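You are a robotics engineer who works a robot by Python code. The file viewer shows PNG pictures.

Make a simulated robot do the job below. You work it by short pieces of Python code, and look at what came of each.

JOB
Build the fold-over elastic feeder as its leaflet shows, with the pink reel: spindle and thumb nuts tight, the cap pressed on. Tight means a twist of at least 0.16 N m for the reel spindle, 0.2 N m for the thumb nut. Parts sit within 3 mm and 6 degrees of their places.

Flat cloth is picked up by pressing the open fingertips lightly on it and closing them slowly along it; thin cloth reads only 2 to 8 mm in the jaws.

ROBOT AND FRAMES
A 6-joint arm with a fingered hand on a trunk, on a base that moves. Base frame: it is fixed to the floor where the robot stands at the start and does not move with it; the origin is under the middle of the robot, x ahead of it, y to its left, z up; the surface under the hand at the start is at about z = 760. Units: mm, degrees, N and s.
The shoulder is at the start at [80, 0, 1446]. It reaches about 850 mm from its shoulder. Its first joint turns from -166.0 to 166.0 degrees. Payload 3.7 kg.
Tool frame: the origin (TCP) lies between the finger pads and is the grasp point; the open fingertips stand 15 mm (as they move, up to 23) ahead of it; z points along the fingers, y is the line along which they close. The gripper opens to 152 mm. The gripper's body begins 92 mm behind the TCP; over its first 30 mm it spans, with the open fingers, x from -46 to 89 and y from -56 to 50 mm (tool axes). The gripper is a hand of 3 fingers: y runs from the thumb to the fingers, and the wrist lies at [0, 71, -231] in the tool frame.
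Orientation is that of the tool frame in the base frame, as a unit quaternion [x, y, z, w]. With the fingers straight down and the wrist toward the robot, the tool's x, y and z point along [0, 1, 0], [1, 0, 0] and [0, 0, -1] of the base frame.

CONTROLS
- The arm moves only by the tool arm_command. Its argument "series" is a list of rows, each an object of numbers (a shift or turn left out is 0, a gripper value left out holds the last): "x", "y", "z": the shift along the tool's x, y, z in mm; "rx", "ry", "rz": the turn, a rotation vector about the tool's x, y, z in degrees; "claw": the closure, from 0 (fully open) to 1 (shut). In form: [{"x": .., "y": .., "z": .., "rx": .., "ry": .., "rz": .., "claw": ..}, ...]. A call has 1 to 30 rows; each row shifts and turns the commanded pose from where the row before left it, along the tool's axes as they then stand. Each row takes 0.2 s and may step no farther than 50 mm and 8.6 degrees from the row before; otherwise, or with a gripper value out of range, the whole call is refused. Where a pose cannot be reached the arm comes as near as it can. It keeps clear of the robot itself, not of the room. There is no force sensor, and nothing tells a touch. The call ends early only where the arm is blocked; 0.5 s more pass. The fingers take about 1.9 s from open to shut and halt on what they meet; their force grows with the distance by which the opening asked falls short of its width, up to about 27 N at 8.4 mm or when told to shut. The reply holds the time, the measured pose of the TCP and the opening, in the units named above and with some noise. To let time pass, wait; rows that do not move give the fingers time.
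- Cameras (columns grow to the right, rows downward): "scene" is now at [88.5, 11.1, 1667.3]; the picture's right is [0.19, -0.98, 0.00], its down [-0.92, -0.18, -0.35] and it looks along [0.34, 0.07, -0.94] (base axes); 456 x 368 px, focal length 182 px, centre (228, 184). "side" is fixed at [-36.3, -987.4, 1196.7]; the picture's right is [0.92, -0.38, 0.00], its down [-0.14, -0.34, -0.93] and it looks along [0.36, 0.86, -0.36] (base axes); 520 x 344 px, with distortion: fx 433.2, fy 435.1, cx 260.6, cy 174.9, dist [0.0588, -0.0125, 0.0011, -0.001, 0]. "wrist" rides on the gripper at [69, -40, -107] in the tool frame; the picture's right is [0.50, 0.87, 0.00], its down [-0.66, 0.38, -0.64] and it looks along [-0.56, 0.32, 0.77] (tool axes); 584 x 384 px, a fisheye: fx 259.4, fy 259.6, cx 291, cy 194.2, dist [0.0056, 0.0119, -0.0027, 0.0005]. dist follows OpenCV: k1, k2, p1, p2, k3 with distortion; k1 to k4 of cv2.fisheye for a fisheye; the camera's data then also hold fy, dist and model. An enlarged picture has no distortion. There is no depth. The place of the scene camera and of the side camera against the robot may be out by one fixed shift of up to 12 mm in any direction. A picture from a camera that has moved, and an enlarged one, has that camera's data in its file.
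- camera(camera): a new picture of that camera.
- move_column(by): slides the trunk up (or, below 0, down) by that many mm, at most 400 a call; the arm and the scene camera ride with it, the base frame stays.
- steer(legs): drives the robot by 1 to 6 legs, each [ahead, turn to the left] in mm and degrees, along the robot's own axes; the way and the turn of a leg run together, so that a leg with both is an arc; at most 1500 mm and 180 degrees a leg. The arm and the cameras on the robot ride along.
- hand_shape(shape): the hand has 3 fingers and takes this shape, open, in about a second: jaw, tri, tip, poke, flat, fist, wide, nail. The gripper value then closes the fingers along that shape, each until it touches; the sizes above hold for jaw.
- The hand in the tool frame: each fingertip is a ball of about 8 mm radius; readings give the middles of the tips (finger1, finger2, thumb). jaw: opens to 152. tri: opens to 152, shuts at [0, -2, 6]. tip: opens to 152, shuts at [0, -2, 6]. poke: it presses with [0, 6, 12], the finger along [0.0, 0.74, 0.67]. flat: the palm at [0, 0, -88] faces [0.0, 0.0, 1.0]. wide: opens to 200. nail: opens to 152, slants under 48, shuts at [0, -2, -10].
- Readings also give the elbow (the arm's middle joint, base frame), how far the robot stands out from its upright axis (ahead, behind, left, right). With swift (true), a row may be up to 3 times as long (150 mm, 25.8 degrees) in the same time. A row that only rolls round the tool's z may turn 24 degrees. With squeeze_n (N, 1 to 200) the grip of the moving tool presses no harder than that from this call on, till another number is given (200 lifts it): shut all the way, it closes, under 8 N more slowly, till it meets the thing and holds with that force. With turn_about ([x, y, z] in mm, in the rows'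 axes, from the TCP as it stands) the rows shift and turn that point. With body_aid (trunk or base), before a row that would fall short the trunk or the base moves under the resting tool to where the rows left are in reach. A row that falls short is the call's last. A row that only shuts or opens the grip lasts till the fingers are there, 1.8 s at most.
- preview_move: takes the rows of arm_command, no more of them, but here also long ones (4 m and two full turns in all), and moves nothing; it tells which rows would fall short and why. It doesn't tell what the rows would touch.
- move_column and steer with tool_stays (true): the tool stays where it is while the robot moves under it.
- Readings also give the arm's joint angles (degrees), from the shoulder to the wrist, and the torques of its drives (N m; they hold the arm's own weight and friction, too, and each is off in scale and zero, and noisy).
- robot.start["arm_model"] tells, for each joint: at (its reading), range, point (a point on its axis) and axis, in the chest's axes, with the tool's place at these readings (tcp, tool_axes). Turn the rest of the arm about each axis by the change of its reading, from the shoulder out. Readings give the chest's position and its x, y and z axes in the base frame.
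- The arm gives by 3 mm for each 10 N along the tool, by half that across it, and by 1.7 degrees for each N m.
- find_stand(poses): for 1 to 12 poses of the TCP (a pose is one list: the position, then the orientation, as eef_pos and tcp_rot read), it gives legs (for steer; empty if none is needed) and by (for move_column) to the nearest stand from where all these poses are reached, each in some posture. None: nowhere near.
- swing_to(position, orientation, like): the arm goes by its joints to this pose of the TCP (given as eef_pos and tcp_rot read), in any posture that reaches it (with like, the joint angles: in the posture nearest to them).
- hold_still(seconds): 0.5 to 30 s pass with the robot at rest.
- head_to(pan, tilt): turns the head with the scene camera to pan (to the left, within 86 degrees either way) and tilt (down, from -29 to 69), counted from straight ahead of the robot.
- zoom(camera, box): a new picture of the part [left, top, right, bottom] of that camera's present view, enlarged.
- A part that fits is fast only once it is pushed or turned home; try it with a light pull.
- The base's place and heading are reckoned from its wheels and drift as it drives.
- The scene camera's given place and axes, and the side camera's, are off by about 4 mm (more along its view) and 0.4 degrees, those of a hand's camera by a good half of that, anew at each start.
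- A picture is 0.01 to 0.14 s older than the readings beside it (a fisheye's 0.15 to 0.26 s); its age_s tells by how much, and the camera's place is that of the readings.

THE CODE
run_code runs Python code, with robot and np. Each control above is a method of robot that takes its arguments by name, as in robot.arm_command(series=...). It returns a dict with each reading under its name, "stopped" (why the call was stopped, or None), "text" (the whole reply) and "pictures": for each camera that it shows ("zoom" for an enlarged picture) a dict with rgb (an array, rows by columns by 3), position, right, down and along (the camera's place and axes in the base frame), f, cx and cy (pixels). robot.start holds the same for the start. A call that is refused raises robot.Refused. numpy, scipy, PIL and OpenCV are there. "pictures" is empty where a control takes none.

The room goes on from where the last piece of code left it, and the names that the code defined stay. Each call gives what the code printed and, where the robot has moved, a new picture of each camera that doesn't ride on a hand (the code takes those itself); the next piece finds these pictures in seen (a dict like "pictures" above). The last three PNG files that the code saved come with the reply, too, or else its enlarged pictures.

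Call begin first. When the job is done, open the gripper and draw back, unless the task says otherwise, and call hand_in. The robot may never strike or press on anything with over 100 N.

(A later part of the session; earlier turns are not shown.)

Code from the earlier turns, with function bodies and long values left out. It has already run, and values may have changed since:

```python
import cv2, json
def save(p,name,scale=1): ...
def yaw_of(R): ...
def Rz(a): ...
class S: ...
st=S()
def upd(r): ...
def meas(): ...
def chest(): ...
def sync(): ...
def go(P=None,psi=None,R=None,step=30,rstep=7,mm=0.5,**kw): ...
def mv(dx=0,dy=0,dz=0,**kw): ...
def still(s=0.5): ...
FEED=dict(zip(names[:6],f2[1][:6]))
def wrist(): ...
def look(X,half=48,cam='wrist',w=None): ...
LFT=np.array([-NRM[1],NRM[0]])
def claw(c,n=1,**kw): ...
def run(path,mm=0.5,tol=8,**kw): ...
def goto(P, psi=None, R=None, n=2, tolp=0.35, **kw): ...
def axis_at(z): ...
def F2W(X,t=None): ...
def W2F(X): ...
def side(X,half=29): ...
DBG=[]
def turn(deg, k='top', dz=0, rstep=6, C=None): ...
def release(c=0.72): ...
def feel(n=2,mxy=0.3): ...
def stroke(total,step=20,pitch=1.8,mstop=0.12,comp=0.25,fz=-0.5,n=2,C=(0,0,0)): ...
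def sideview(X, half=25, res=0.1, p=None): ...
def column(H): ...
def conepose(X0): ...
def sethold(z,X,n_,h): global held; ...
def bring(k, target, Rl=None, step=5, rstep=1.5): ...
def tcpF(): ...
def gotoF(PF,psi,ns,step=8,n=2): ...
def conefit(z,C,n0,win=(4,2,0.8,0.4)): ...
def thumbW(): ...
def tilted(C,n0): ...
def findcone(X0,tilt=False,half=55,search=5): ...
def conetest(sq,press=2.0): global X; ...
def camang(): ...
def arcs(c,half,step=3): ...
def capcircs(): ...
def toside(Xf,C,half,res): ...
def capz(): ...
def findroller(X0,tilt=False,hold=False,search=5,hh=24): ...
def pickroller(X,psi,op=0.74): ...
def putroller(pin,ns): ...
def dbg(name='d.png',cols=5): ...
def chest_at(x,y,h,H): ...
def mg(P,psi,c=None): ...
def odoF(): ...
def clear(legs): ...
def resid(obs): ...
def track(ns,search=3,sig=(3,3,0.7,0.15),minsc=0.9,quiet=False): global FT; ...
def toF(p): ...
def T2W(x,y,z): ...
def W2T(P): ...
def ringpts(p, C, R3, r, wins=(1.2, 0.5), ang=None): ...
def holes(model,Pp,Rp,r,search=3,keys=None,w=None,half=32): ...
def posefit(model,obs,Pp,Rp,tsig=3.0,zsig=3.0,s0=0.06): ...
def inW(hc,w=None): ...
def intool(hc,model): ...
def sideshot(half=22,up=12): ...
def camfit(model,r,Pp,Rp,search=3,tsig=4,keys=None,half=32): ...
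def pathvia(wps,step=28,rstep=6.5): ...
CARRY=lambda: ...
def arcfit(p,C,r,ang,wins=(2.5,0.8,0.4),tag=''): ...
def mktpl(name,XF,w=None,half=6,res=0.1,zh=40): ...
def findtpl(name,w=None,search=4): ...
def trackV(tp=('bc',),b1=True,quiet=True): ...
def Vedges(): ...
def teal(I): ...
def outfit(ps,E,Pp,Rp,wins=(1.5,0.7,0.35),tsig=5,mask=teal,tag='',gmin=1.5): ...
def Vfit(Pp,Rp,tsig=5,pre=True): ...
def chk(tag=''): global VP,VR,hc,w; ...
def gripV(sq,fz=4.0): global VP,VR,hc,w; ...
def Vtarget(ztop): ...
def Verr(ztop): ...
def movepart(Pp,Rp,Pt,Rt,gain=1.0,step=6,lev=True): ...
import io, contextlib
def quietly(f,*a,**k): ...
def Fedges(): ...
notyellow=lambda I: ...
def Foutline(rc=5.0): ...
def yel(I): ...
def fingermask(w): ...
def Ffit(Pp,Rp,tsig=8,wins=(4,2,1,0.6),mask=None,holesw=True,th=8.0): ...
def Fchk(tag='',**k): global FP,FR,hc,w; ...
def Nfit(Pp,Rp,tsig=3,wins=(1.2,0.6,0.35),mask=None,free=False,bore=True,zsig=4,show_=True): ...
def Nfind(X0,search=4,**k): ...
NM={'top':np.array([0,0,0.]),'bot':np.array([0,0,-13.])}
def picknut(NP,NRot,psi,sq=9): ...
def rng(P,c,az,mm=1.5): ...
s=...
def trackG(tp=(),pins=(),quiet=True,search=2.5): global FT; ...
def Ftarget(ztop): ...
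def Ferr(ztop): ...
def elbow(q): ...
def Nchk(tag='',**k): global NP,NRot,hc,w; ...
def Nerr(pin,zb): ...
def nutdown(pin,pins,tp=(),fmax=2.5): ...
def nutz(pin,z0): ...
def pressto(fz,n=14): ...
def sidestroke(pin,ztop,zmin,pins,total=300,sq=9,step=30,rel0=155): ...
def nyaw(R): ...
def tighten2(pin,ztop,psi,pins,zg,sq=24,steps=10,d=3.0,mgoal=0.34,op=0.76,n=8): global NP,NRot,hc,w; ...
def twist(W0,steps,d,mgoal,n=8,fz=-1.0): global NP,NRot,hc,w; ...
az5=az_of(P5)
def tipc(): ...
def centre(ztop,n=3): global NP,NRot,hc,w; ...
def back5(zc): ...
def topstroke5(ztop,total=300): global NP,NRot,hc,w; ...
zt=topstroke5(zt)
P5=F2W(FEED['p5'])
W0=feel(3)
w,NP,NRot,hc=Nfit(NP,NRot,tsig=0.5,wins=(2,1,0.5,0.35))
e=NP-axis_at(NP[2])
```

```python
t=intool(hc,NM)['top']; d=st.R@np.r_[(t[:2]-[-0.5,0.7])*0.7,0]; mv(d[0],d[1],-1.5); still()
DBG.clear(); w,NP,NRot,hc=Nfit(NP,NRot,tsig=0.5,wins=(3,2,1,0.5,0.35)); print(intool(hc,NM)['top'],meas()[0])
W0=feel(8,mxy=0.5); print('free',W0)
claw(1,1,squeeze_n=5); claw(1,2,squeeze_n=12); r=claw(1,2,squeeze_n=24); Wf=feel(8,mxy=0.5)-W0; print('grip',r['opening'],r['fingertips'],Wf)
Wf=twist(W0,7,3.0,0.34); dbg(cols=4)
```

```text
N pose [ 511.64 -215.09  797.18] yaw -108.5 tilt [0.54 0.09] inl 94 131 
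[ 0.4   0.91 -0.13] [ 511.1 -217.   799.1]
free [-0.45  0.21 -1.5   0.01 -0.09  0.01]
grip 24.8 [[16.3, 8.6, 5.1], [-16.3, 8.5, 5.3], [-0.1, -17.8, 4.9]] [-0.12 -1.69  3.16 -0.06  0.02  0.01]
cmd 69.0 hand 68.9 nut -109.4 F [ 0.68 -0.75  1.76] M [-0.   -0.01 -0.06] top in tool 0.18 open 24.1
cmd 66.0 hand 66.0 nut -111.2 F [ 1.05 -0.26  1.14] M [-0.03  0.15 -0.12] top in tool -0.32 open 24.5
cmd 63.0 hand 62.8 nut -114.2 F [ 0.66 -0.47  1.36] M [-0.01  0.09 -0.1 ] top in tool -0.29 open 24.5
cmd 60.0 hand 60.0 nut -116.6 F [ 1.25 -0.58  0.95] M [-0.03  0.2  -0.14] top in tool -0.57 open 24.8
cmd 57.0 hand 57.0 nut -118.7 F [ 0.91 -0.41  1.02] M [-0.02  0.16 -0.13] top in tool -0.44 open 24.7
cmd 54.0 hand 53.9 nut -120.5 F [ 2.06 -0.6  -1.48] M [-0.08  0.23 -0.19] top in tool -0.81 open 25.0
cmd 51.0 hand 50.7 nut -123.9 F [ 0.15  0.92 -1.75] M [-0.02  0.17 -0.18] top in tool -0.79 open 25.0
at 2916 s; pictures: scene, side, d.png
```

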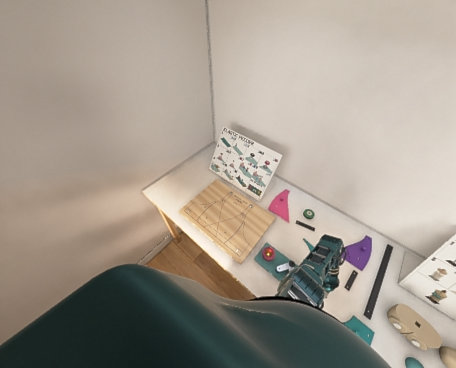

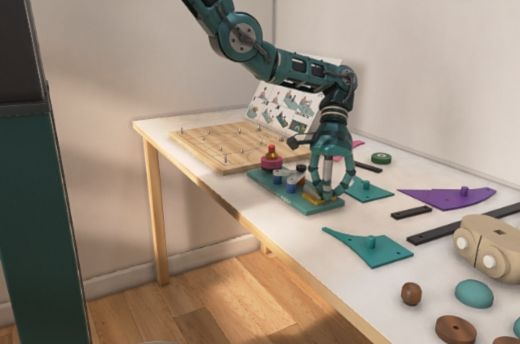

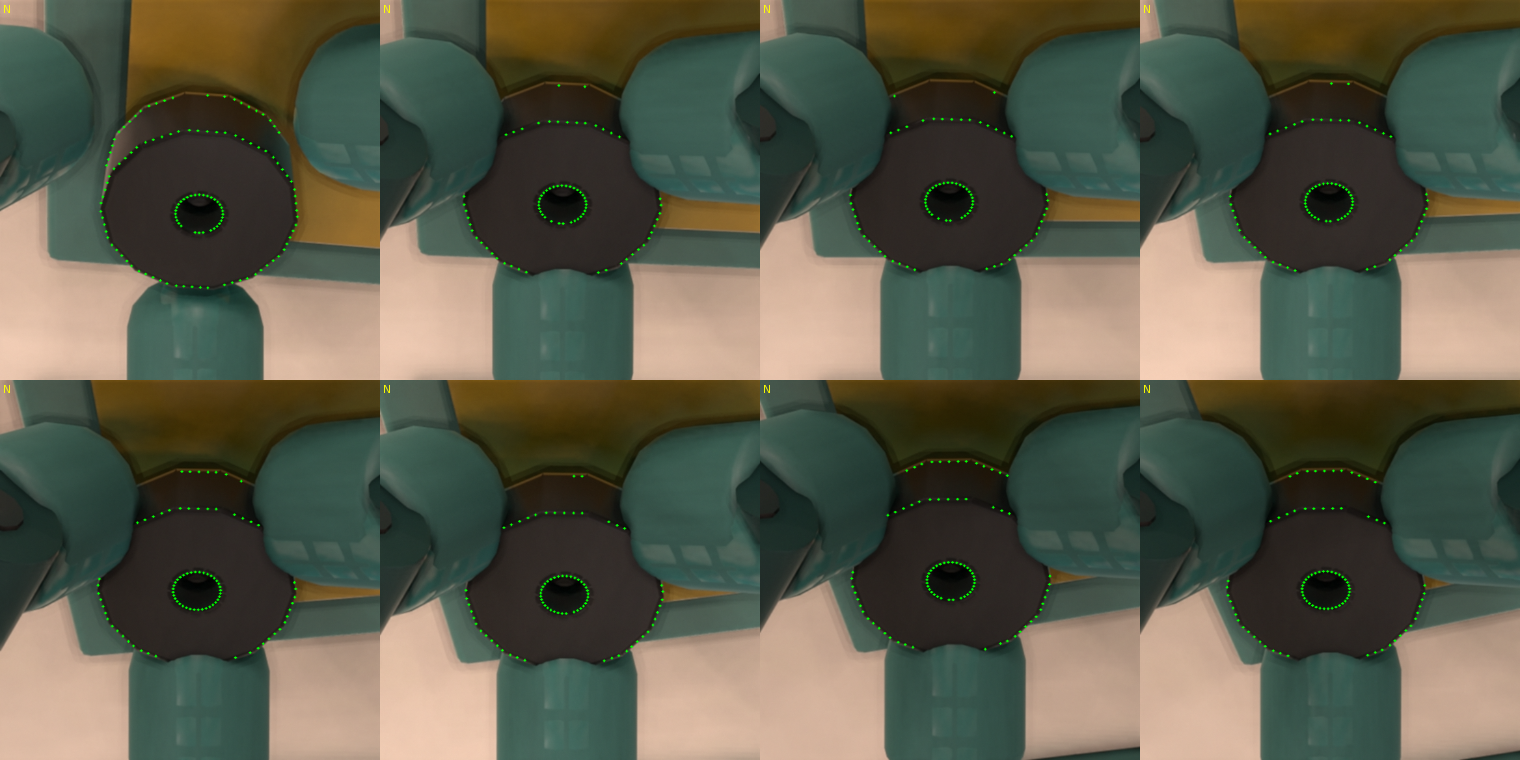

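```python
def retighten(psi=72,steps=7,mgoal=0.34,d=3.0):
    global w,NP,NRot,hc,W0
    release(0.78); mv(dz=1.0); turn(psi-yaw_of(st.R),C=[0,0,0],rstep=6); mv(dz=-1.0); still()
    w,NP,NRot,hc=Nfit(NP,NRot,tsig=0.5,wins=(3,2,1,0.5,0.35)); t=intool(hc,NM)['top']; print(t,meas()[0])
    d_=st.R@np.r_[(t[:2]-[-0.4,0.7])*0.6,np.clip(t[2]-0.2,-1,1)*0.6]; mv(*d_); 
    W0=feel(8,mxy=0.5); print('free',W0)
    claw(1,1,squeeze_n=5); claw(1,2,squeeze_n=12); r=claw(1,2,squeeze_n=24); Wf=feel(8,mxy=0.5)-W0; print('grip',r['opening'],r['fingertips'],Wf)
    return twist(W0,steps,d,mgoal)
DBG.clear(); Wf=retighten(); dbg(cols=4)
```

```text
N pose [ 511.29 -215.69  797.91] yaw -123.5 tilt [ 0.96 -0.11] inl 83 117 
[-0.49 -0.26 -1.16] [ 509.8 -214.5  797.7]
free [-0.02 -0.   -0.54 -0.   -0.04  0.01]
grip 22.9 [[14.6, 9.4, 5.5], [-17.2, 9.3, 5.3], [-0.6, -17.7, 4.5]] [ 0.96  2.22  0.99  0.06  0.07 -0.03]
cmd 69.0 hand 68.9 nut -124.1 F [0.28 0.06 0.29] M [-0.01  0.02 -0.12] top in tool -0.4 open 22.5
cmd 66.0 hand 66.2 nut -127.0 F [ 1.8  -1.9   0.79] M [-0.06 -0.   -0.14] top in tool -0.49 open 22.6
cmd 63.0 hand 62.8 nut -128.4 F [ 0.45 -0.12  0.11] M [-0.04  0.1  -0.16] top in tool -2.95 open 23.0
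cmd 60.0 hand 60.0 nut -131.3 F [ 0.28 -0.34  0.07] M [ 0.02  0.08 -0.16] top in tool -3.56 open 22.5
cmd 57.0 hand 56.9 nut -134.3 F [-1.47 -2.04  0.06] M [-0.1   0.01 -0.13] top in tool -3.57 open 22.8
cmd 54.0 hand 54.1 nut -136.5 F [-2.56 -0.21  0.5 ] M [ 0.11 -0.01 -0.28] top in tool -3.47 open 22.9
cmd 51.0 hand 51.4 nut -137.2 F [-3.65 -0.17 -1.78] M [ 0.08 -0.2  -0.34] top in tool -3.54 open 23.6
at 2967 s; pictures: scene, side, d.png
```

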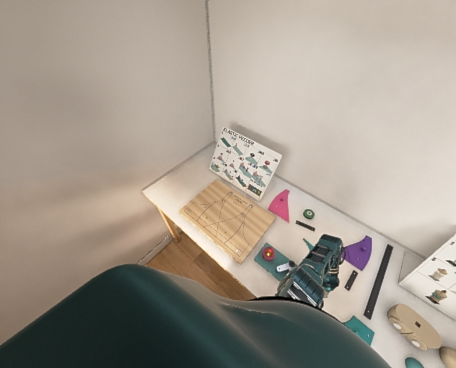

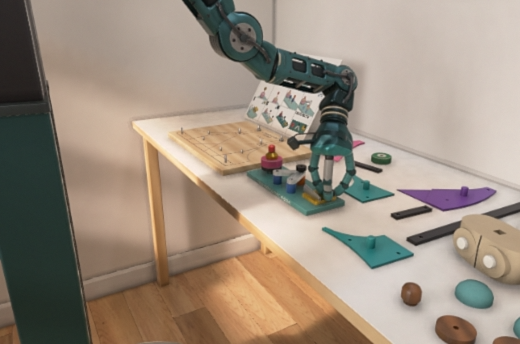

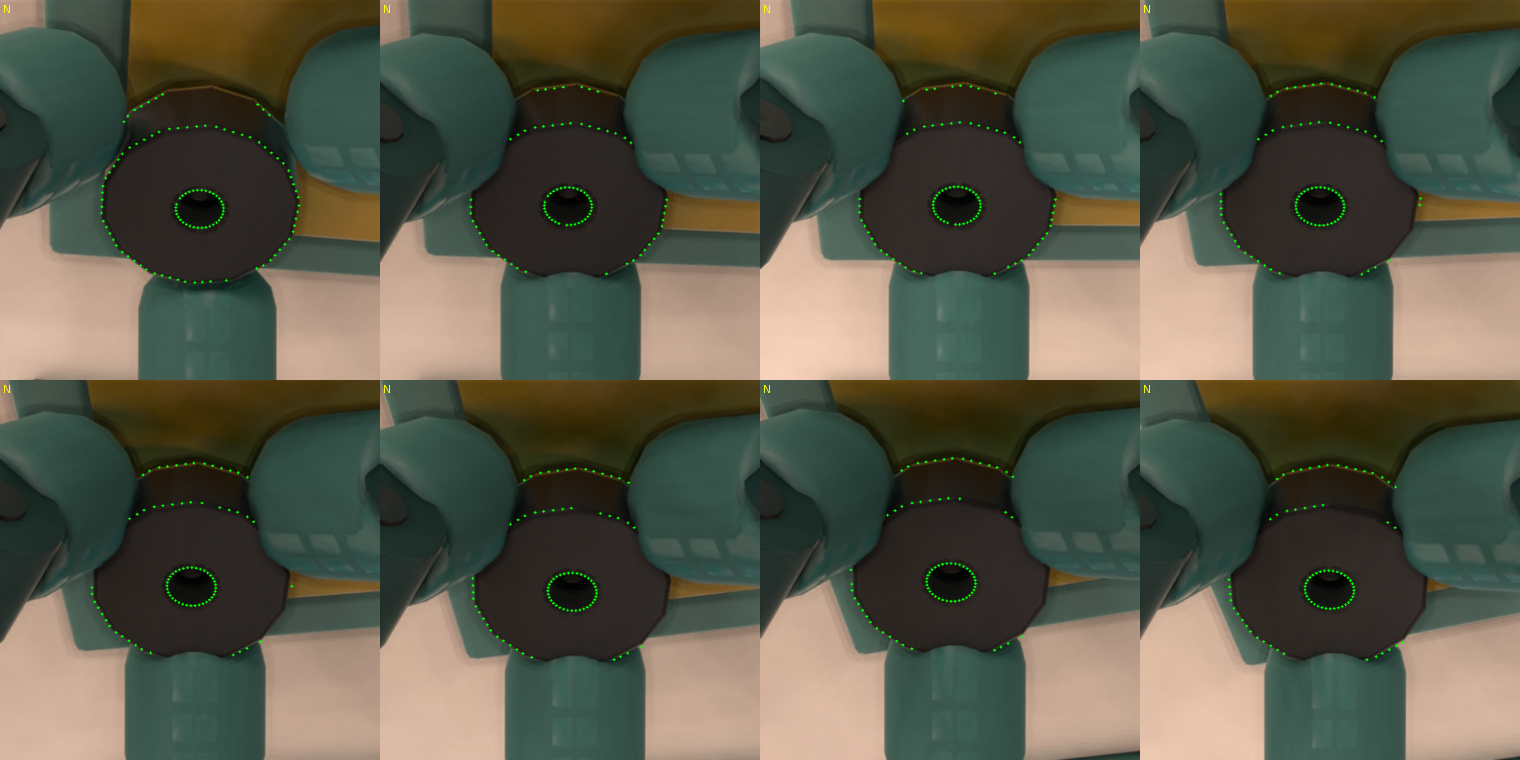

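```python
DBG.clear(); release(0.78); still(); w,NP,NRot,hc=Nfind(F2W(np.r_[np.array(FEED['p5'])[:2],799.0]),search=3,tsig=0.5,wins=(2,1,0.5,0.35)); Wf=retighten(psi=74,steps=6,mgoal=0.37); dbg(cols=4)
```

```text
N pose [ 511.42 -215.47  798.31] yaw -111.7 tilt [ 0.67 -0.27] inl 73 127 
N pose [ 510.05 -216.3   796.07] yaw -111.8 tilt [1.03 0.06] inl 88 135 
[-0.32 -0.41 -1.2 ] [ 510.3 -214.6  798.2]
free [-0.03  0.29 -2.19  0.02  0.05 -0.02]
grip 22.7 [[13.7, 7.6, 5.2], [-18.0, 10.3, 5.5], [-0.5, -18.1, 6.1]] [ 2.22 -2.39  1.17 -0.06  0.04  0.04]
cmd 71.0 hand 71.0 nut -120.0 F [ 2.11 -2.72  0.82] M [-0.18  0.03 -0.12] top in tool -1.21 open 22.6
cmd 68.0 hand 68.2 nut -115.1 F [ 0.39 -0.64  1.65] M [-0.09 -0.01 -0.15] top in tool -0.58 open 22.9
cmd 65.0 hand 64.8 nut -113.1 F [ 0.31 -0.94 -0.33] M [-0.04 -0.11 -0.16] top in tool 0.45 open 23.4
cmd 62.0 hand 62.1 nut -121.0 F [-0.68 -1.99 -0.96] M [-0.15 -0.15 -0.15] top in tool -0.74 open 23.5
cmd 59.0 hand 59.1 nut -118.6 F [ 0.29 -0.74 -1.17] M [-0.06  0.05 -0.29] top in tool -3.17 open 23.1
cmd 56.0 hand 56.5 nut -124.8 F [-2.55 -0.25 -0.47] M [ 0.03 -0.27 -0.38] top in tool -5.77 open 23.6
at 3015 s; pictures: scene, side, d.png
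```

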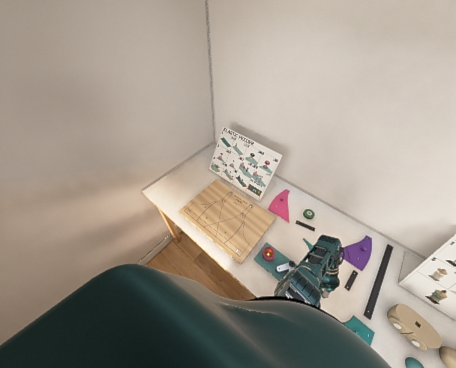

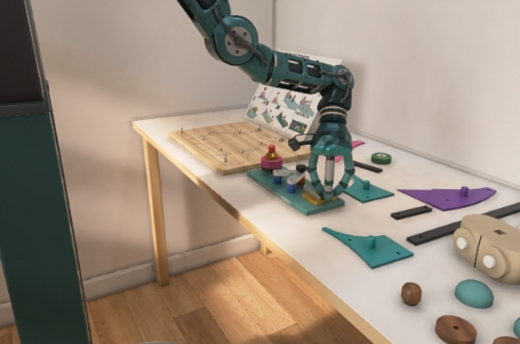

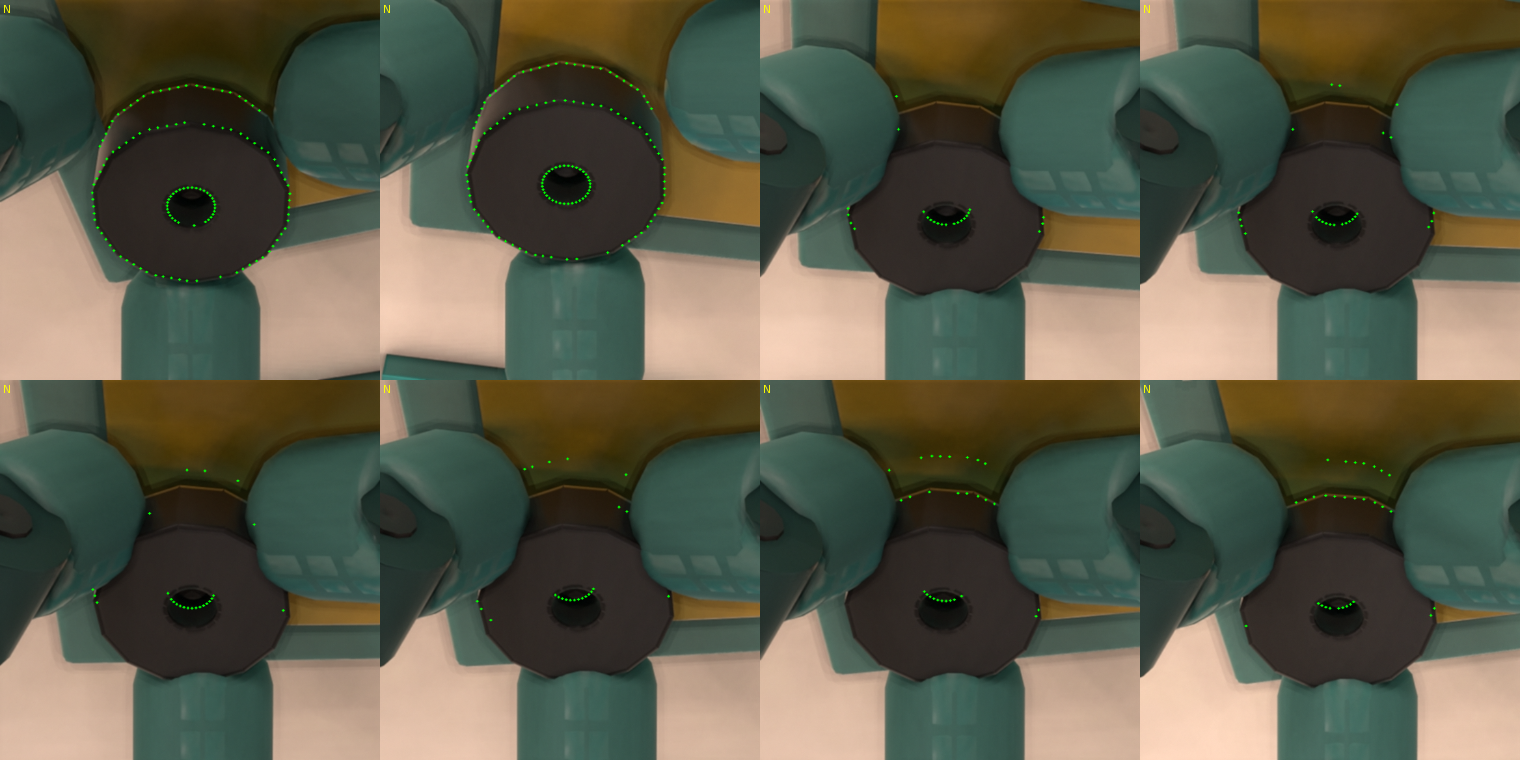

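```python
DBG.clear(); w=wrist(); z=look(F2W([456,-180,790]),half=45,w=w); DBG.append((cv2.resize(z['rgb'],(584,584)),'w'))
DBG.append((cv2.resize(sideview(np.r_[458,-195,795],half=28),(560,560)),'side'))
release(0.78); still(); w,NP,NRot,hc=Nfind(F2W(np.r_[np.array(FEED['p5'])[:2],799.0]),search=3,tsig=0.5,wins=(2,1,0.5,0.35)); print(intool(hc,NM)['top'], meas()[0], yaw_of(meas()[1]))
save(DBG[0][0],'a.png'); save(DBG[1][0],'b.png'); dbg(cols=4)
```

```text
N pose [ 511.48 -214.53  796.94] yaw -96.8 tilt [ 0.46 -0.54] inl 83 118 
[-1.64  0.68 -0.35] [ 510.4 -217.8  798.4] 55.70162630536604
at 3017 s; pictures: scene, side, a.png, b.png, d.png
```

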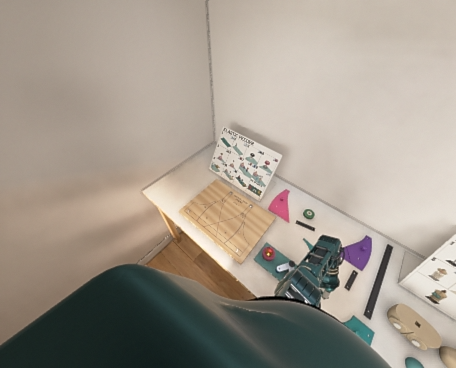

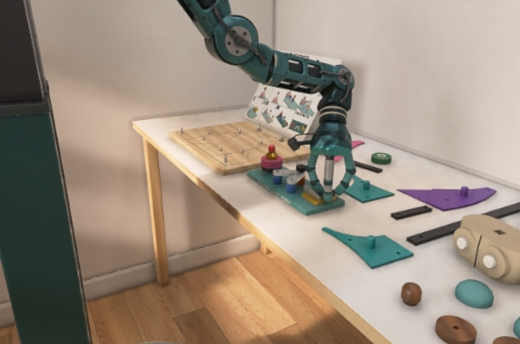

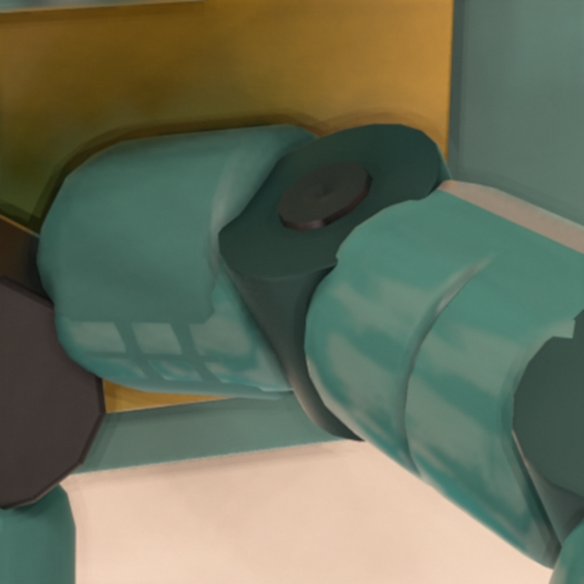

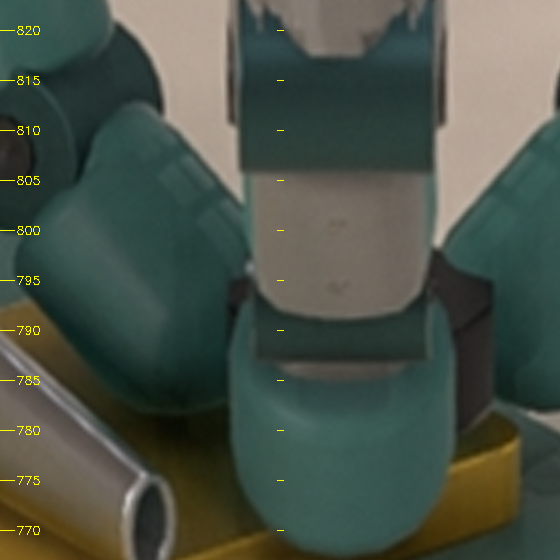

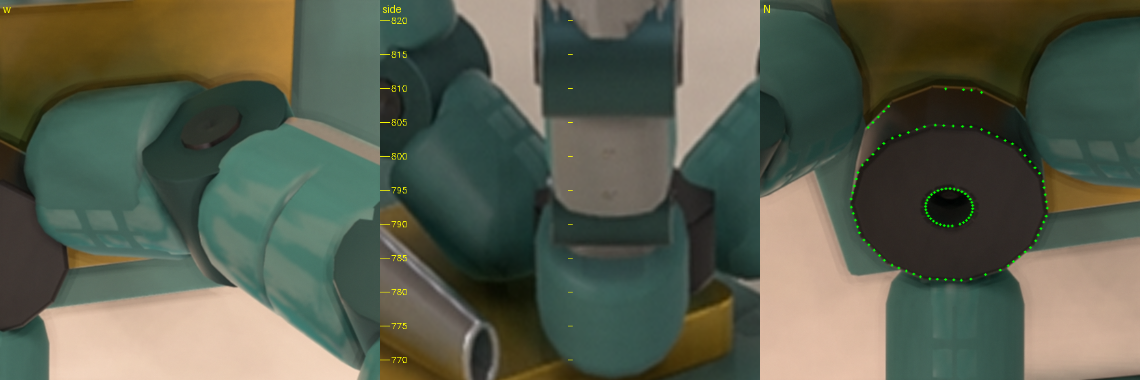

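```python
def nfit_hold():
    global w,NP,NRot,hc
    buf=io.StringIO()
    with contextlib.redirect_stdout(buf):
        w,NP,NRot,hc=Nfind(np.r_[axis_at(797.3)[:2],797.3],search=3,mask=22,tsig=0.5,wins=(2,1,0.5,0.35))
def nfit_free():
    global w,NP,NRot,hc
    buf=io.StringIO()
    with contextlib.redirect_stdout(buf):
        w,NP,NRot,hc=Nfind(np.r_[axis_at(797.3)[:2],797.3],search=3,tsig=0.5,wins=(2,1,0.5,0.35))
    return nyaw(NRot)
def stroke5(psi=74,steps=6,d=5.0,mgoal=0.33,zt=1.5,sq=24,n=6):
    release(0.78); mv(dz=1.0); turn(psi-yaw_of(st.R),C=[0,0,0],rstep=6); mv(dz=-1.0); still()
    for i in range(3):
        y0=nfit_free(); t=intool(hc,NM)['top']; e=np.r_[t[:2]-[-0.4,0.7],t[2]-zt]
        if np.abs(e).max()<0.7: break
        mv(*(st.R@(np.clip(e,-3,3)*0.7))); still()
    print('top in tool',t,'yaw %.1f'%y0,meas()[0]); W0=feel(n,mxy=0.5)
    claw(1,1,squeeze_n=5); claw(1,2,squeeze_n=12); r=claw(1,2,squeeze_n=sq); Wf=feel(3,mxy=0.5)-W0
    for i in range(steps):
        adj=np.clip(-(Wf[:3]-[0,0,-0.5])*[0.15,0.15,0.05],-0.7,0.7)
        run([(st.P+adj,Rz(-d)@st.R)]); Wf=feel(n,mxy=0.5)-W0
        print('  cmd %.1f hand %.1f'%(yaw_of(st.R),yaw_of(meas()[1])),'F',Wf[:3],'M',Wf[3:],st.last['opening'])
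        if -Wf[5]>mgoal: break
    release(0.78); y1=nfit_free(); print('yaw after %.1f turned %.1f (mod 25.7)'%(y1,(y0-y1+3)%(360/14)-3)); return Wf
DBG.clear(); mv(dz=1.5); Wf=stroke5(); dbg(cols=4)
```

```text
top in tool [-0.92  0.55  0.29] yaw -97.7 [ 509.7 -214.9  801.5]
  cmd 69.0 hand 69.3 F [-2.87 -2.05  2.18] M [-0.09 -0.11 -0.07] 23.2
  cmd 64.0 hand 64.0 F [-0.16  0.14  2.48] M [-0.05 -0.05 -0.13] 23.4
  cmd 59.0 hand 59.1 F [-1.03  0.08  3.45] M [ 0.06 -0.36 -0.07] 23.3
  cmd 54.0 hand 54.0 F [0.36 0.16 2.91] M [-0.03 -0.1  -0.14] 23.0
  cmd 49.0 hand 49.0 F [ 0.42  0.   -2.34] M [ 0.02 -0.12 -0.17] 23.5
  cmd 44.0 hand 44.1 F [ 0.89 -0.24 -0.88] M [-0.    0.12 -0.21] 23.4
yaw after -92.7 turned 20.8 (mod 25.7)
at 3057 s; pictures: scene, side, d.png
```

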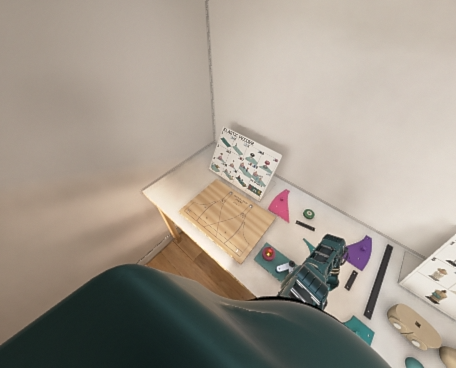

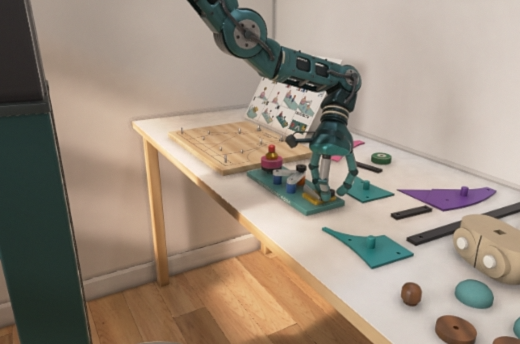

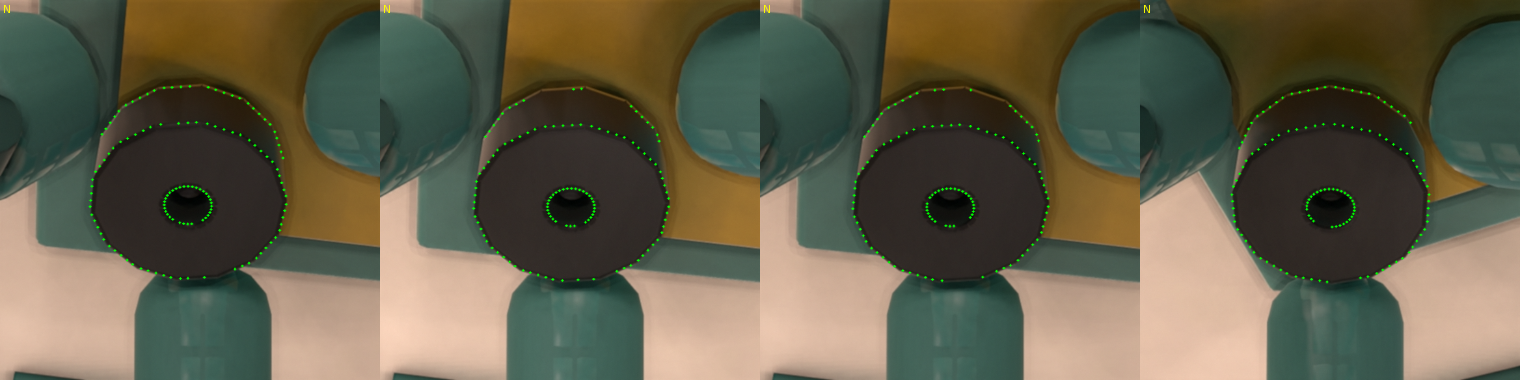

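```python
DBG.clear()
for k in range(2):
    Wf=stroke5(psi=76,steps=6,d=5.5,zt=1.2)
    if -Wf[5]>0.33: break
dbg(cols=4)
```

```text
top in tool [-0.04  0.44  2.05] yaw -92.9 [ 508.  -216.1  800.4]
  cmd 70.5 hand 70.4 F [ 0.63 -1.    2.96] M [-0.02  0.02 -0.2 ] 21.1
  cmd 65.0 hand 65.2 F [ 0.19 -0.24  0.4 ] M [ 0.06 -0.04 -0.22] 20.8
  cmd 59.5 hand 59.5 F [ 0.25 -2.79  1.96] M [-0.09  0.02 -0.23] 20.7
  cmd 54.0 hand 54.3 F [-0.25 -3.22  1.7 ] M [-0.12  0.08 -0.25] 20.8
  cmd 48.5 hand 48.5 F [-1.17 -2.38  1.66] M [-0.11  0.19 -0.28] 21.2
  cmd 43.0 hand 43.0 F [-1.9  -1.03  2.34] M [ 0.01 -0.07 -0.24] 21.2
yaw after -89.8 turned 22.7 (mod 25.7)
top in tool [0.16 0.85 1.38] yaw -90.3 [ 508.5 -216.2  801.6]
  cmd 70.5 hand 70.5 F [0.6  0.04 3.18] M [ 0.03 -0.12 -0.2 ] 22.8
  cmd 65.0 hand 65.4 F [ 0.53 -0.11  2.83] M [ 0.02 -0.09 -0.26] 22.8
  cmd 59.5 hand 60.0 F [ 0.81 -0.11  2.81] M [-0.   -0.04 -0.29] 22.9
  cmd 54.0 hand 54.5 F [3.1  1.38 2.07] M [ 0.01  0.22 -0.41] 22.9
yaw after -104.3 turned 14.0 (mod 25.7)
at 3126 s; pictures: scene, side, d.png
```

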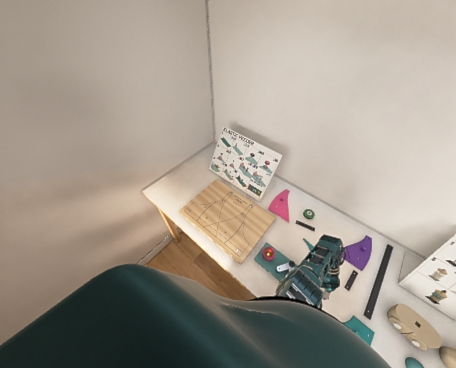

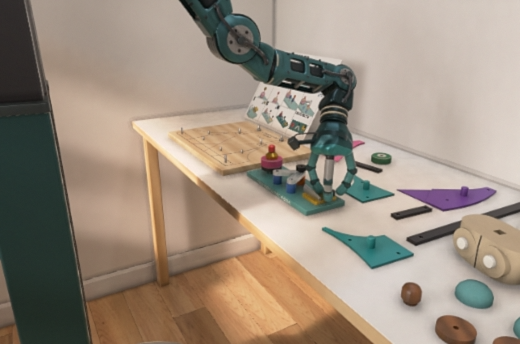

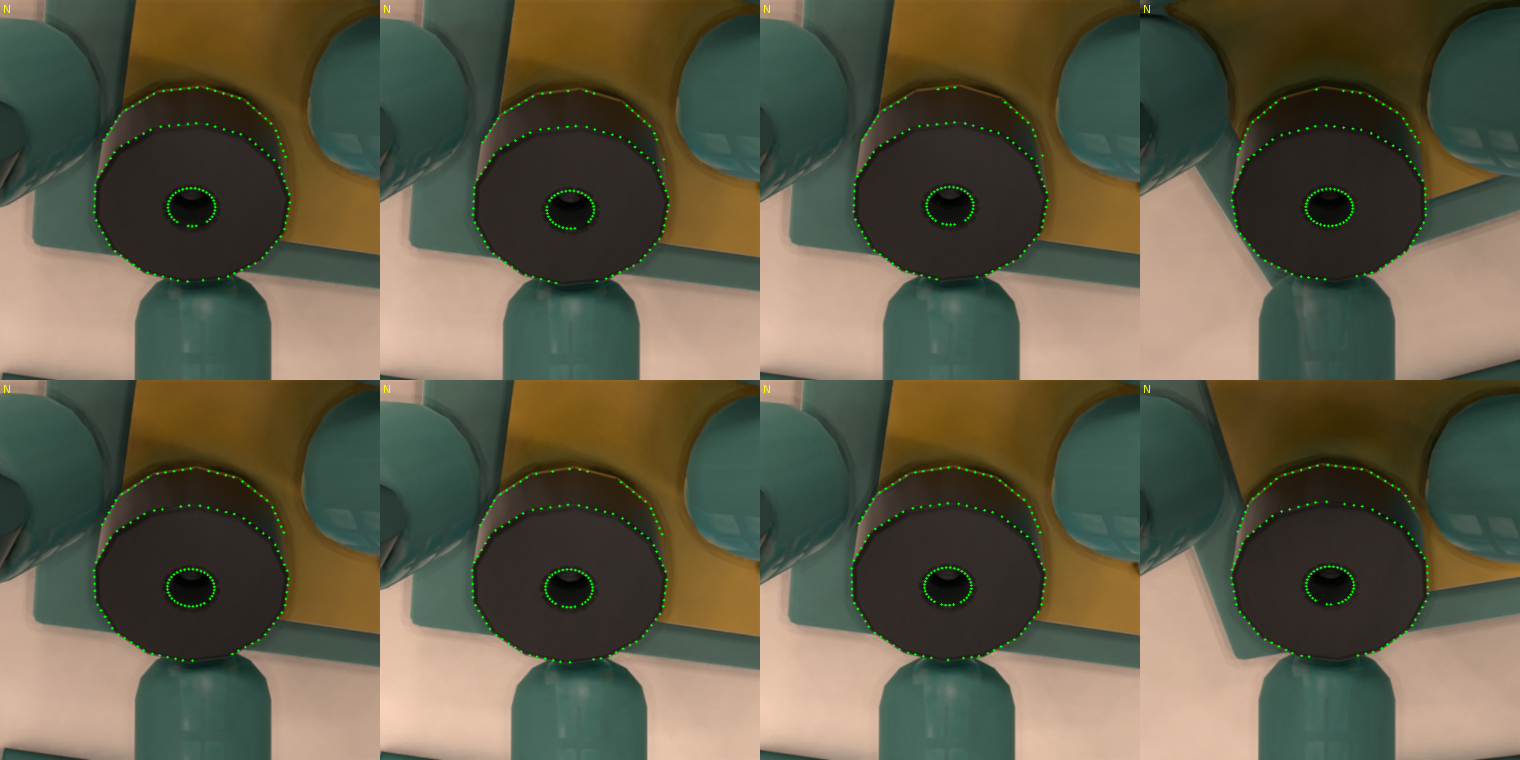

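```python
DBG.clear(); Wf=stroke5(psi=77,steps=5,d=3.5,zt=1.2,mgoal=0.39,n=8); dbg(cols=4)
```

```text
top in tool [-0.51  0.89  0.83] yaw -103.8 [ 510.  -216.3  799.8]
  cmd 73.5 hand 73.4 F [ 1.1  -0.15  2.4 ] M [-0.1   0.17 -0.16] 22.0
  cmd 70.0 hand 70.3 F [-1.13 -1.88  2.69] M [-0.06 -0.04 -0.24] 22.2
  cmd 66.5 hand 66.7 F [-0.46 -2.29  2.02] M [-0.14  0.13 -0.36] 22.2
  cmd 63.0 hand 63.4 F [-0.85  0.88  1.89] M [-0.    0.12 -0.38] 22.0
  cmd 59.5 hand 59.9 F [-1.39 -1.8   1.89] M [-0.14  0.07 -0.37] 21.9
yaw after -111.9 turned 8.0 (mod 25.7)
at 3167 s; pictures: scene, side, d.png
```

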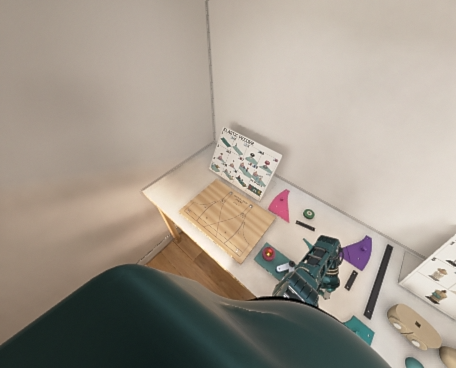

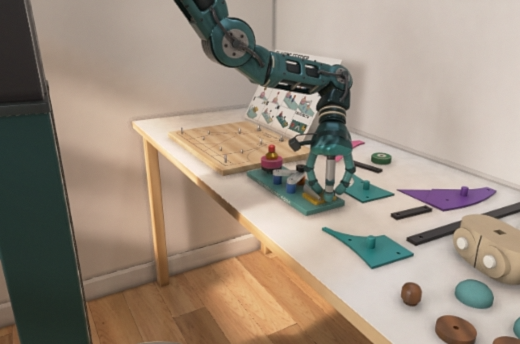

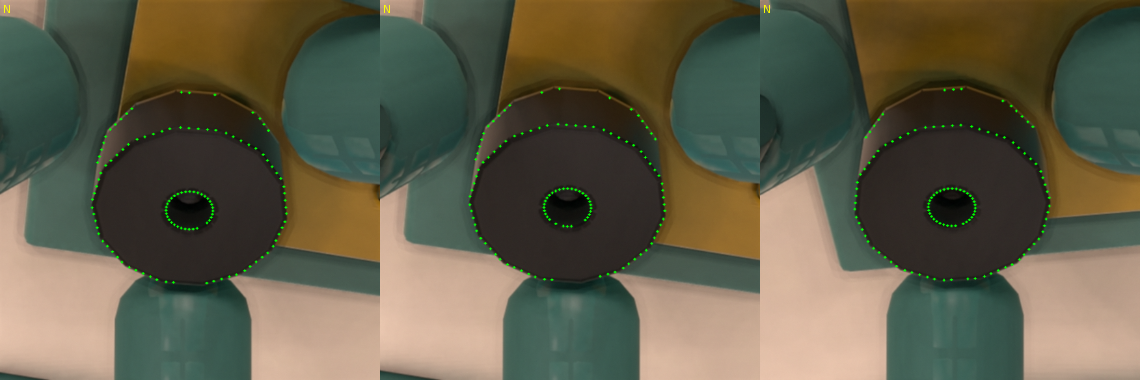

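```python
def yawavg(n=10):
    v=[]
    for i in range(n):
        upd(robot.hold_still(seconds=0.5)); v.append(yaw_of(meas()[1]))
    return np.mean(v), np.std(v)/np.sqrt(n)
DBG.clear(); mv(dz=1.0); turn(77-yaw_of(st.R),C=[0,0,0],rstep=6); mv(dz=-1.0); still()
for i in range(3):
    y0=nfit_free(); t=intool(hc,NM)['top']; e=np.r_[t[:2]-[-0.4,0.7],t[2]-1.2]
    if np.abs(e).max()<0.7: break
    mv(*(st.R@(np.clip(e,-3,3)*0.7))); still()
print(t,y0); W0=feel(8,mxy=0.5); a=yawavg(); print('free lag',a[0]-yaw_of(st.R),a[1])
claw(1,1,squeeze_n=5); claw(1,2,squeeze_n=12); r=claw(1,2,squeeze_n=24); Wf=feel(3,mxy=0.5)-W0
for i in range(4):
    adj=np.clip(-(Wf[:3]-[0,0,-0.5])*[0.15,0.15,0.05],-0.7,0.7)
    run([(st.P+adj,Rz(-3.7)@st.R)]); Wf=feel(8,mxy=0.5)-W0; print(yaw_of(st.R),Wf)
    if -Wf[5]>0.41: break
a=yawavg(); print('loaded lag',a[0]-yaw_of(st.R),a[1], feel(8,mxy=0.5)-W0)
release(0.78); y1=nfit_free(); print('turned',(y0-y1+3)%(360/14)-3); a=yawavg(); print('free lag',a[0]-yaw_of(st.R),a[1], feel(8,mxy=0.5)-W0); dbg(cols=4)
```

```text
[-1.09  0.18  0.71] -111.55002495372192
free lag -0.5536193724214229 4.4938668397781774e-15
73.3 [ 1.59 -2.15  2.95 -0.   -0.02 -0.03]
69.6 [ 0.44 -3.67  2.85 -0.09 -0.09 -0.11]
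65.89999999999999 [-0.1  -1.25  3.17  0.04 -0.15 -0.21]
62.199999999999996 [ 0.97 -1.82  1.88 -0.07  0.14 -0.38]
loaded lag 0.3654883896630565 2.2469334198890887e-15 [ 0.13 -1.54  2.23 -0.01 -0.   -0.33]
turned 0.5644616208191877
free lag -0.32952809069891487 2.55163318406563e-05 [-0.   -0.49 -2.53  0.01 -0.09 -0.  ]
at 3224 s; pictures: scene, side, d.png
```

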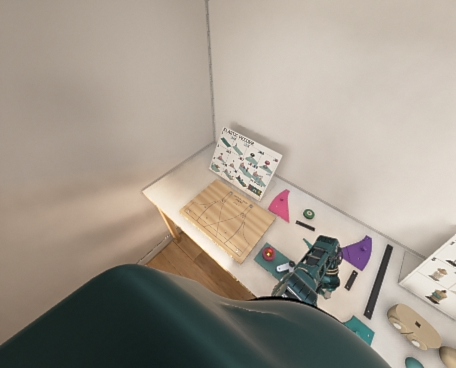

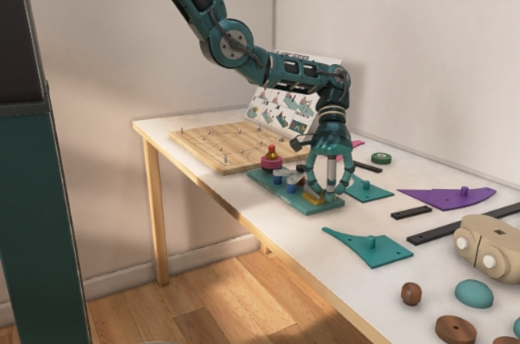

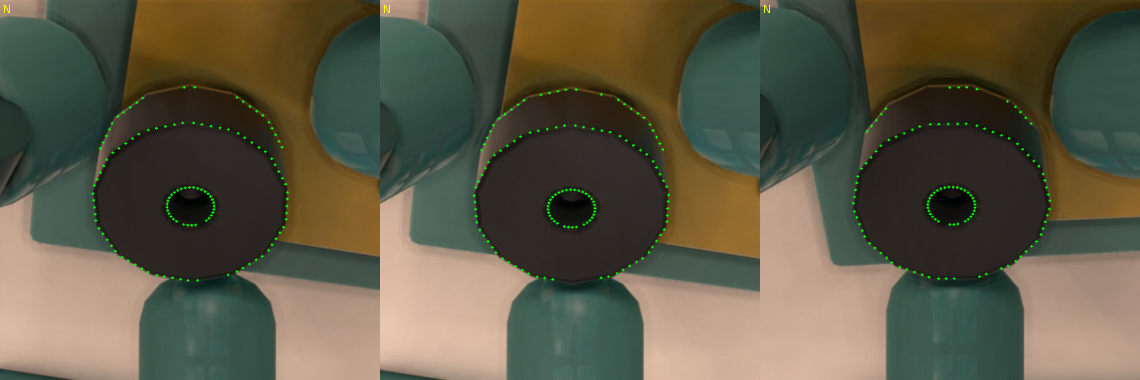

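```python
DBG.clear(); mv(dz=26,step=5); turn(100-yaw_of(st.R),C=[0,0,0],dz=28,rstep=7); still(); print(meas()[0])
print('nut2 top',nutz('p5',797.4))
FT=np.array([51.64,-8.67,0.14,-0.27]); P3=F2W(FEED['p3'])
run(pathvia([([P3[0],P3[1],858],134)])); goto([P3[0],P3[1],848],psi=134,step=6)
w,NP,NRot,hc=Nfind(np.r_[P3[:2],822],search=4,tsig=0.5,wins=(2,1,0.5,0.35)); print(intool(hc,NM)['top'], NP-axis_at(NP[2])); save(w['rgb'],'w.png'); dbg(cols=4)
```

```text
[ 507.7 -213.7  852.1]
nut2 top 797.52
N pose [ 496.35 -104.65  820.77] yaw -110.3 tilt [-0.45 -0.48] inl 105 131 
[ 0.6   0.2  25.38] [-0.71 -1.    0.  ]
at 3232 s; pictures: scene, side, w.png, d.png
```

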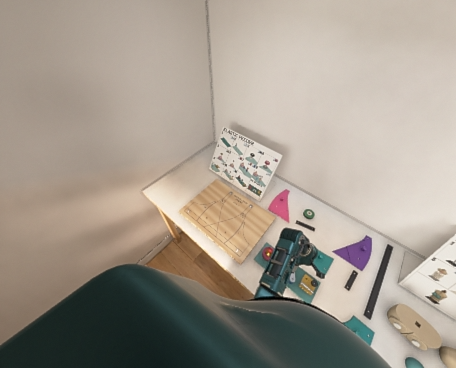

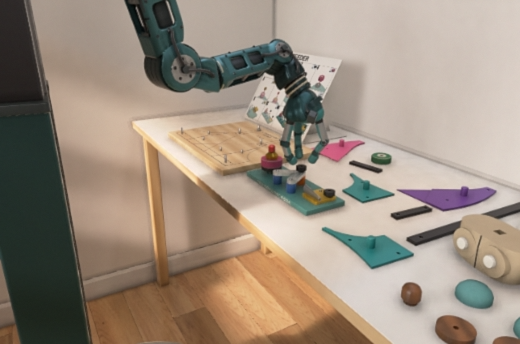

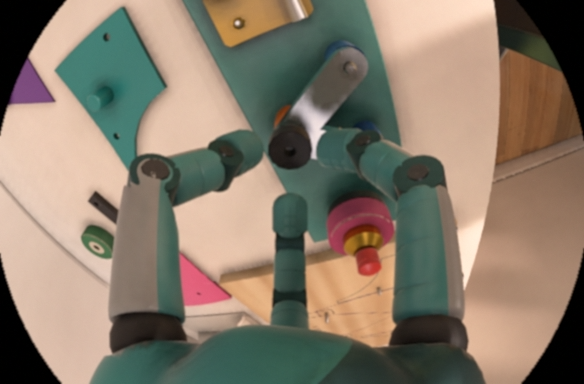

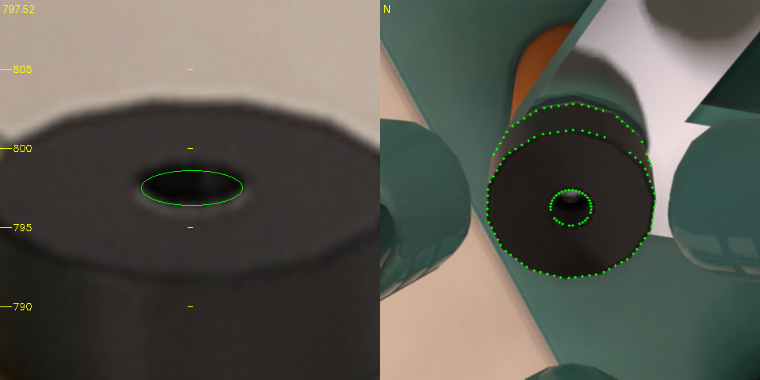

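```python
def nfit3():
    global w,NP,NRot,hc
    buf=io.StringIO()
    with contextlib.redirect_stdout(buf):
        w,NP,NRot,hc=Nfind(np.r_[axis_at(821.5)[:2],821.5],search=3,tsig=0.5,wins=(2,1,0.5,0.35))
    return nyaw(NRot)
DBG.clear(); mv(dz=-17,step=5); still()
for i in range(5):
    y0=nfit3(); t=intool(hc,NM)['top']; e=np.r_[t[:2]-[-0.4,0.7],t[2]-1.6]; print(t,meas()[0])
    if np.abs(e).max()<0.7: break
    mv(*(st.R@(np.clip(e,-5,5)*0.75))); still()
W0=feel(8,mxy=0.5); l0=yaw_of(meas()[1])-yaw_of(st.R)
claw(1,1,squeeze_n=5); claw(1,2,squeeze_n=12); r=claw(1,2,squeeze_n=24); Wf=feel(3,mxy=0.5)-W0; print(r['opening'],Wf)
for i in range(5):
    adj=np.clip(-(Wf[:3]-[0,0,-0.5])*[0.15,0.15,0.05],-0.7,0.7)
    run([(st.P+adj,Rz(-3.3)@st.R)]); Wf=feel(8,mxy=0.5)-W0; print(yaw_of(st.R),'lag %.2f'%(yaw_of(meas()[1])-yaw_of(st.R)),Wf)
    if -Wf[5]>0.34: break
DBG.append((cv2.resize(sideview(np.r_[np.array(FEED['p3'])[:2],815],half=28),(500,500)),'side'))
release(0.78); y1=nfit3(); print('turned',(y0-y1+3)%(360/14)-3,'free lag %.2f'%(yaw_of(meas()[1])-yaw_of(st.R)), feel(6,mxy=0.5)-W0); dbg(cols=4)
```

```text
[0.77 0.21 7.98] [ 496.1 -104.9  830.5]
[-0.37  0.13  3.98] [ 495.  -104.5  827.1]
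[-0.52  0.73  2.36] [ 496.3 -105.9  825.2]
[-0.64 -0.15  0.86] [ 494.7 -105.5  825.3]
[-0.45  0.89  2.11] [ 496.  -106.   826.5]
22.2 [ 0.72 -0.53  1.6  -0.02  0.02 -0.03]
130.70000000000002 lag 0.63 [-0.25  0.45  2.79 -0.02  0.   -0.07]
127.40000000000002 lag 0.78 [ 0.48  0.22  2.33 -0.    0.01 -0.19]
124.10000000000002 lag 1.18 [ 0.46  0.62  2.41 -0.04  0.   -0.3 ]
120.80000000000001 lag 0.89 [ 0.93  0.62  2.89  0.01 -0.02 -0.39]
turned -0.11951842174646288 free lag 0.16 [-0.14 -0.05 -0.1   0.01 -0.05  0.01]
at 3271 s; pictures: scene, side, d.png
```

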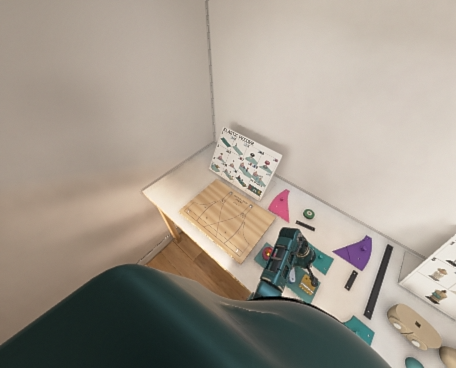

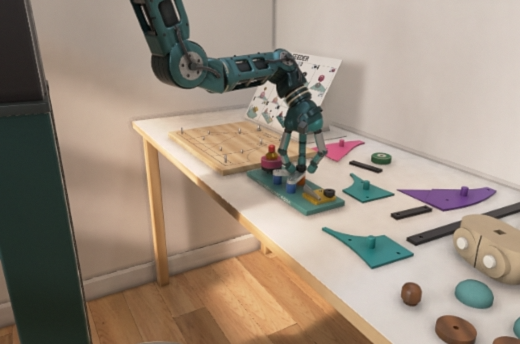

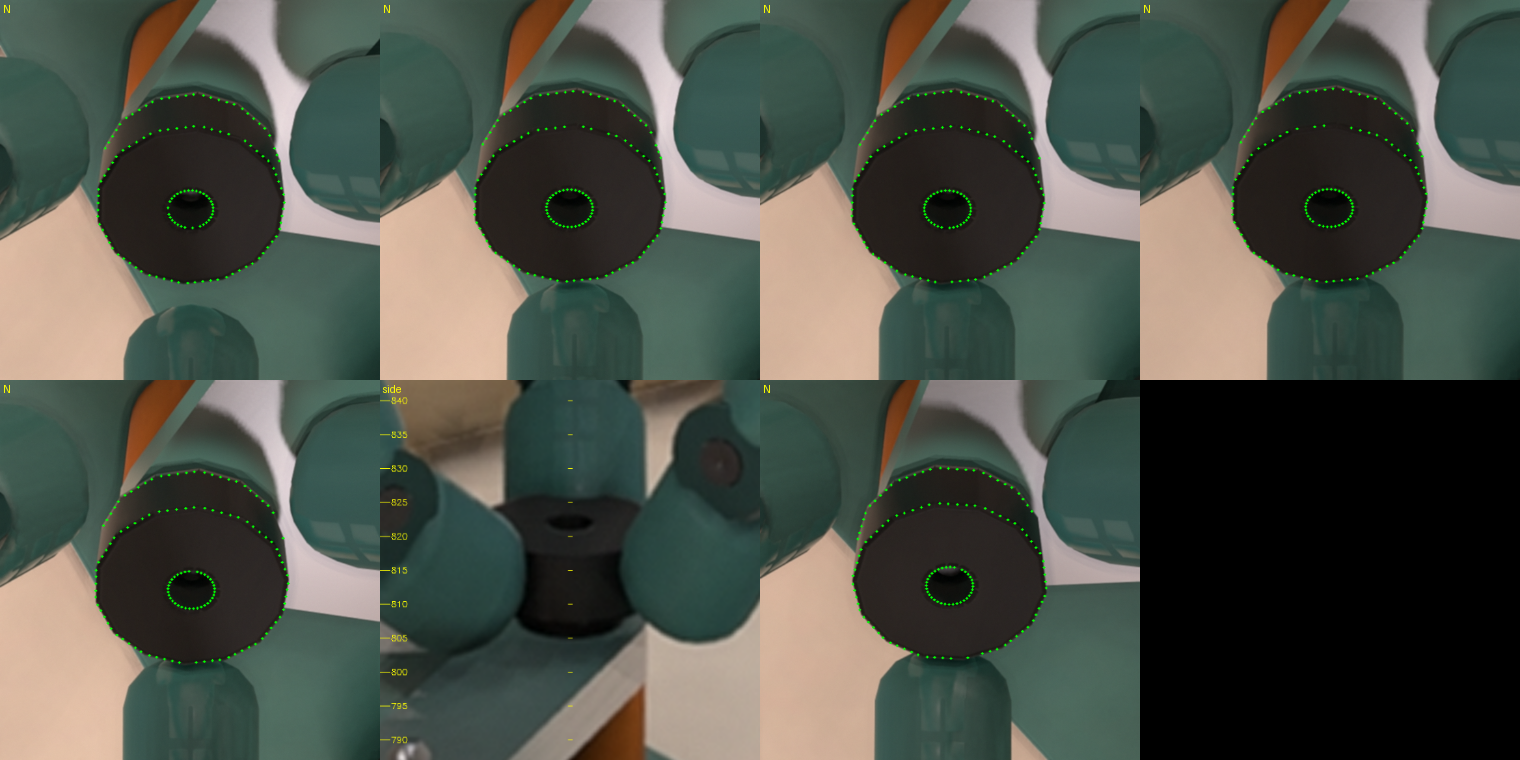

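```python
mv(dz=45,step=6); column(1470) if 'column' in globals() else None
sync(); print(meas()[0], chest()[0]); claw(0.3,2)
DBG.clear(); w=wrist(); z=look(F2W([430,-100,790]),half=230,w=w); save(z['rgb'],'top.png')
s=side([430,-100,800],half=150); save(s['rgb'],'s.png')
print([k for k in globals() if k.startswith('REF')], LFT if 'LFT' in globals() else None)
```

```text
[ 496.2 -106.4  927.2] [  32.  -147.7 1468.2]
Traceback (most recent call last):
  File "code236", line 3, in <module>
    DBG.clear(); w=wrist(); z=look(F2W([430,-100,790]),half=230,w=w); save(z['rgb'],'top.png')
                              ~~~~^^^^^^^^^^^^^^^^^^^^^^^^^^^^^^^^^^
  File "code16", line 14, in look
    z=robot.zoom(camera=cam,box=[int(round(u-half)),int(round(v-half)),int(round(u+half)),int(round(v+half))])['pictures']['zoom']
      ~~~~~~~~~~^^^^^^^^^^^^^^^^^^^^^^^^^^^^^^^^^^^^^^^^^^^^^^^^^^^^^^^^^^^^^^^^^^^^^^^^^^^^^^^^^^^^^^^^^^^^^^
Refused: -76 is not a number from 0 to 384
at 3276 s; pictures: scene, side
```

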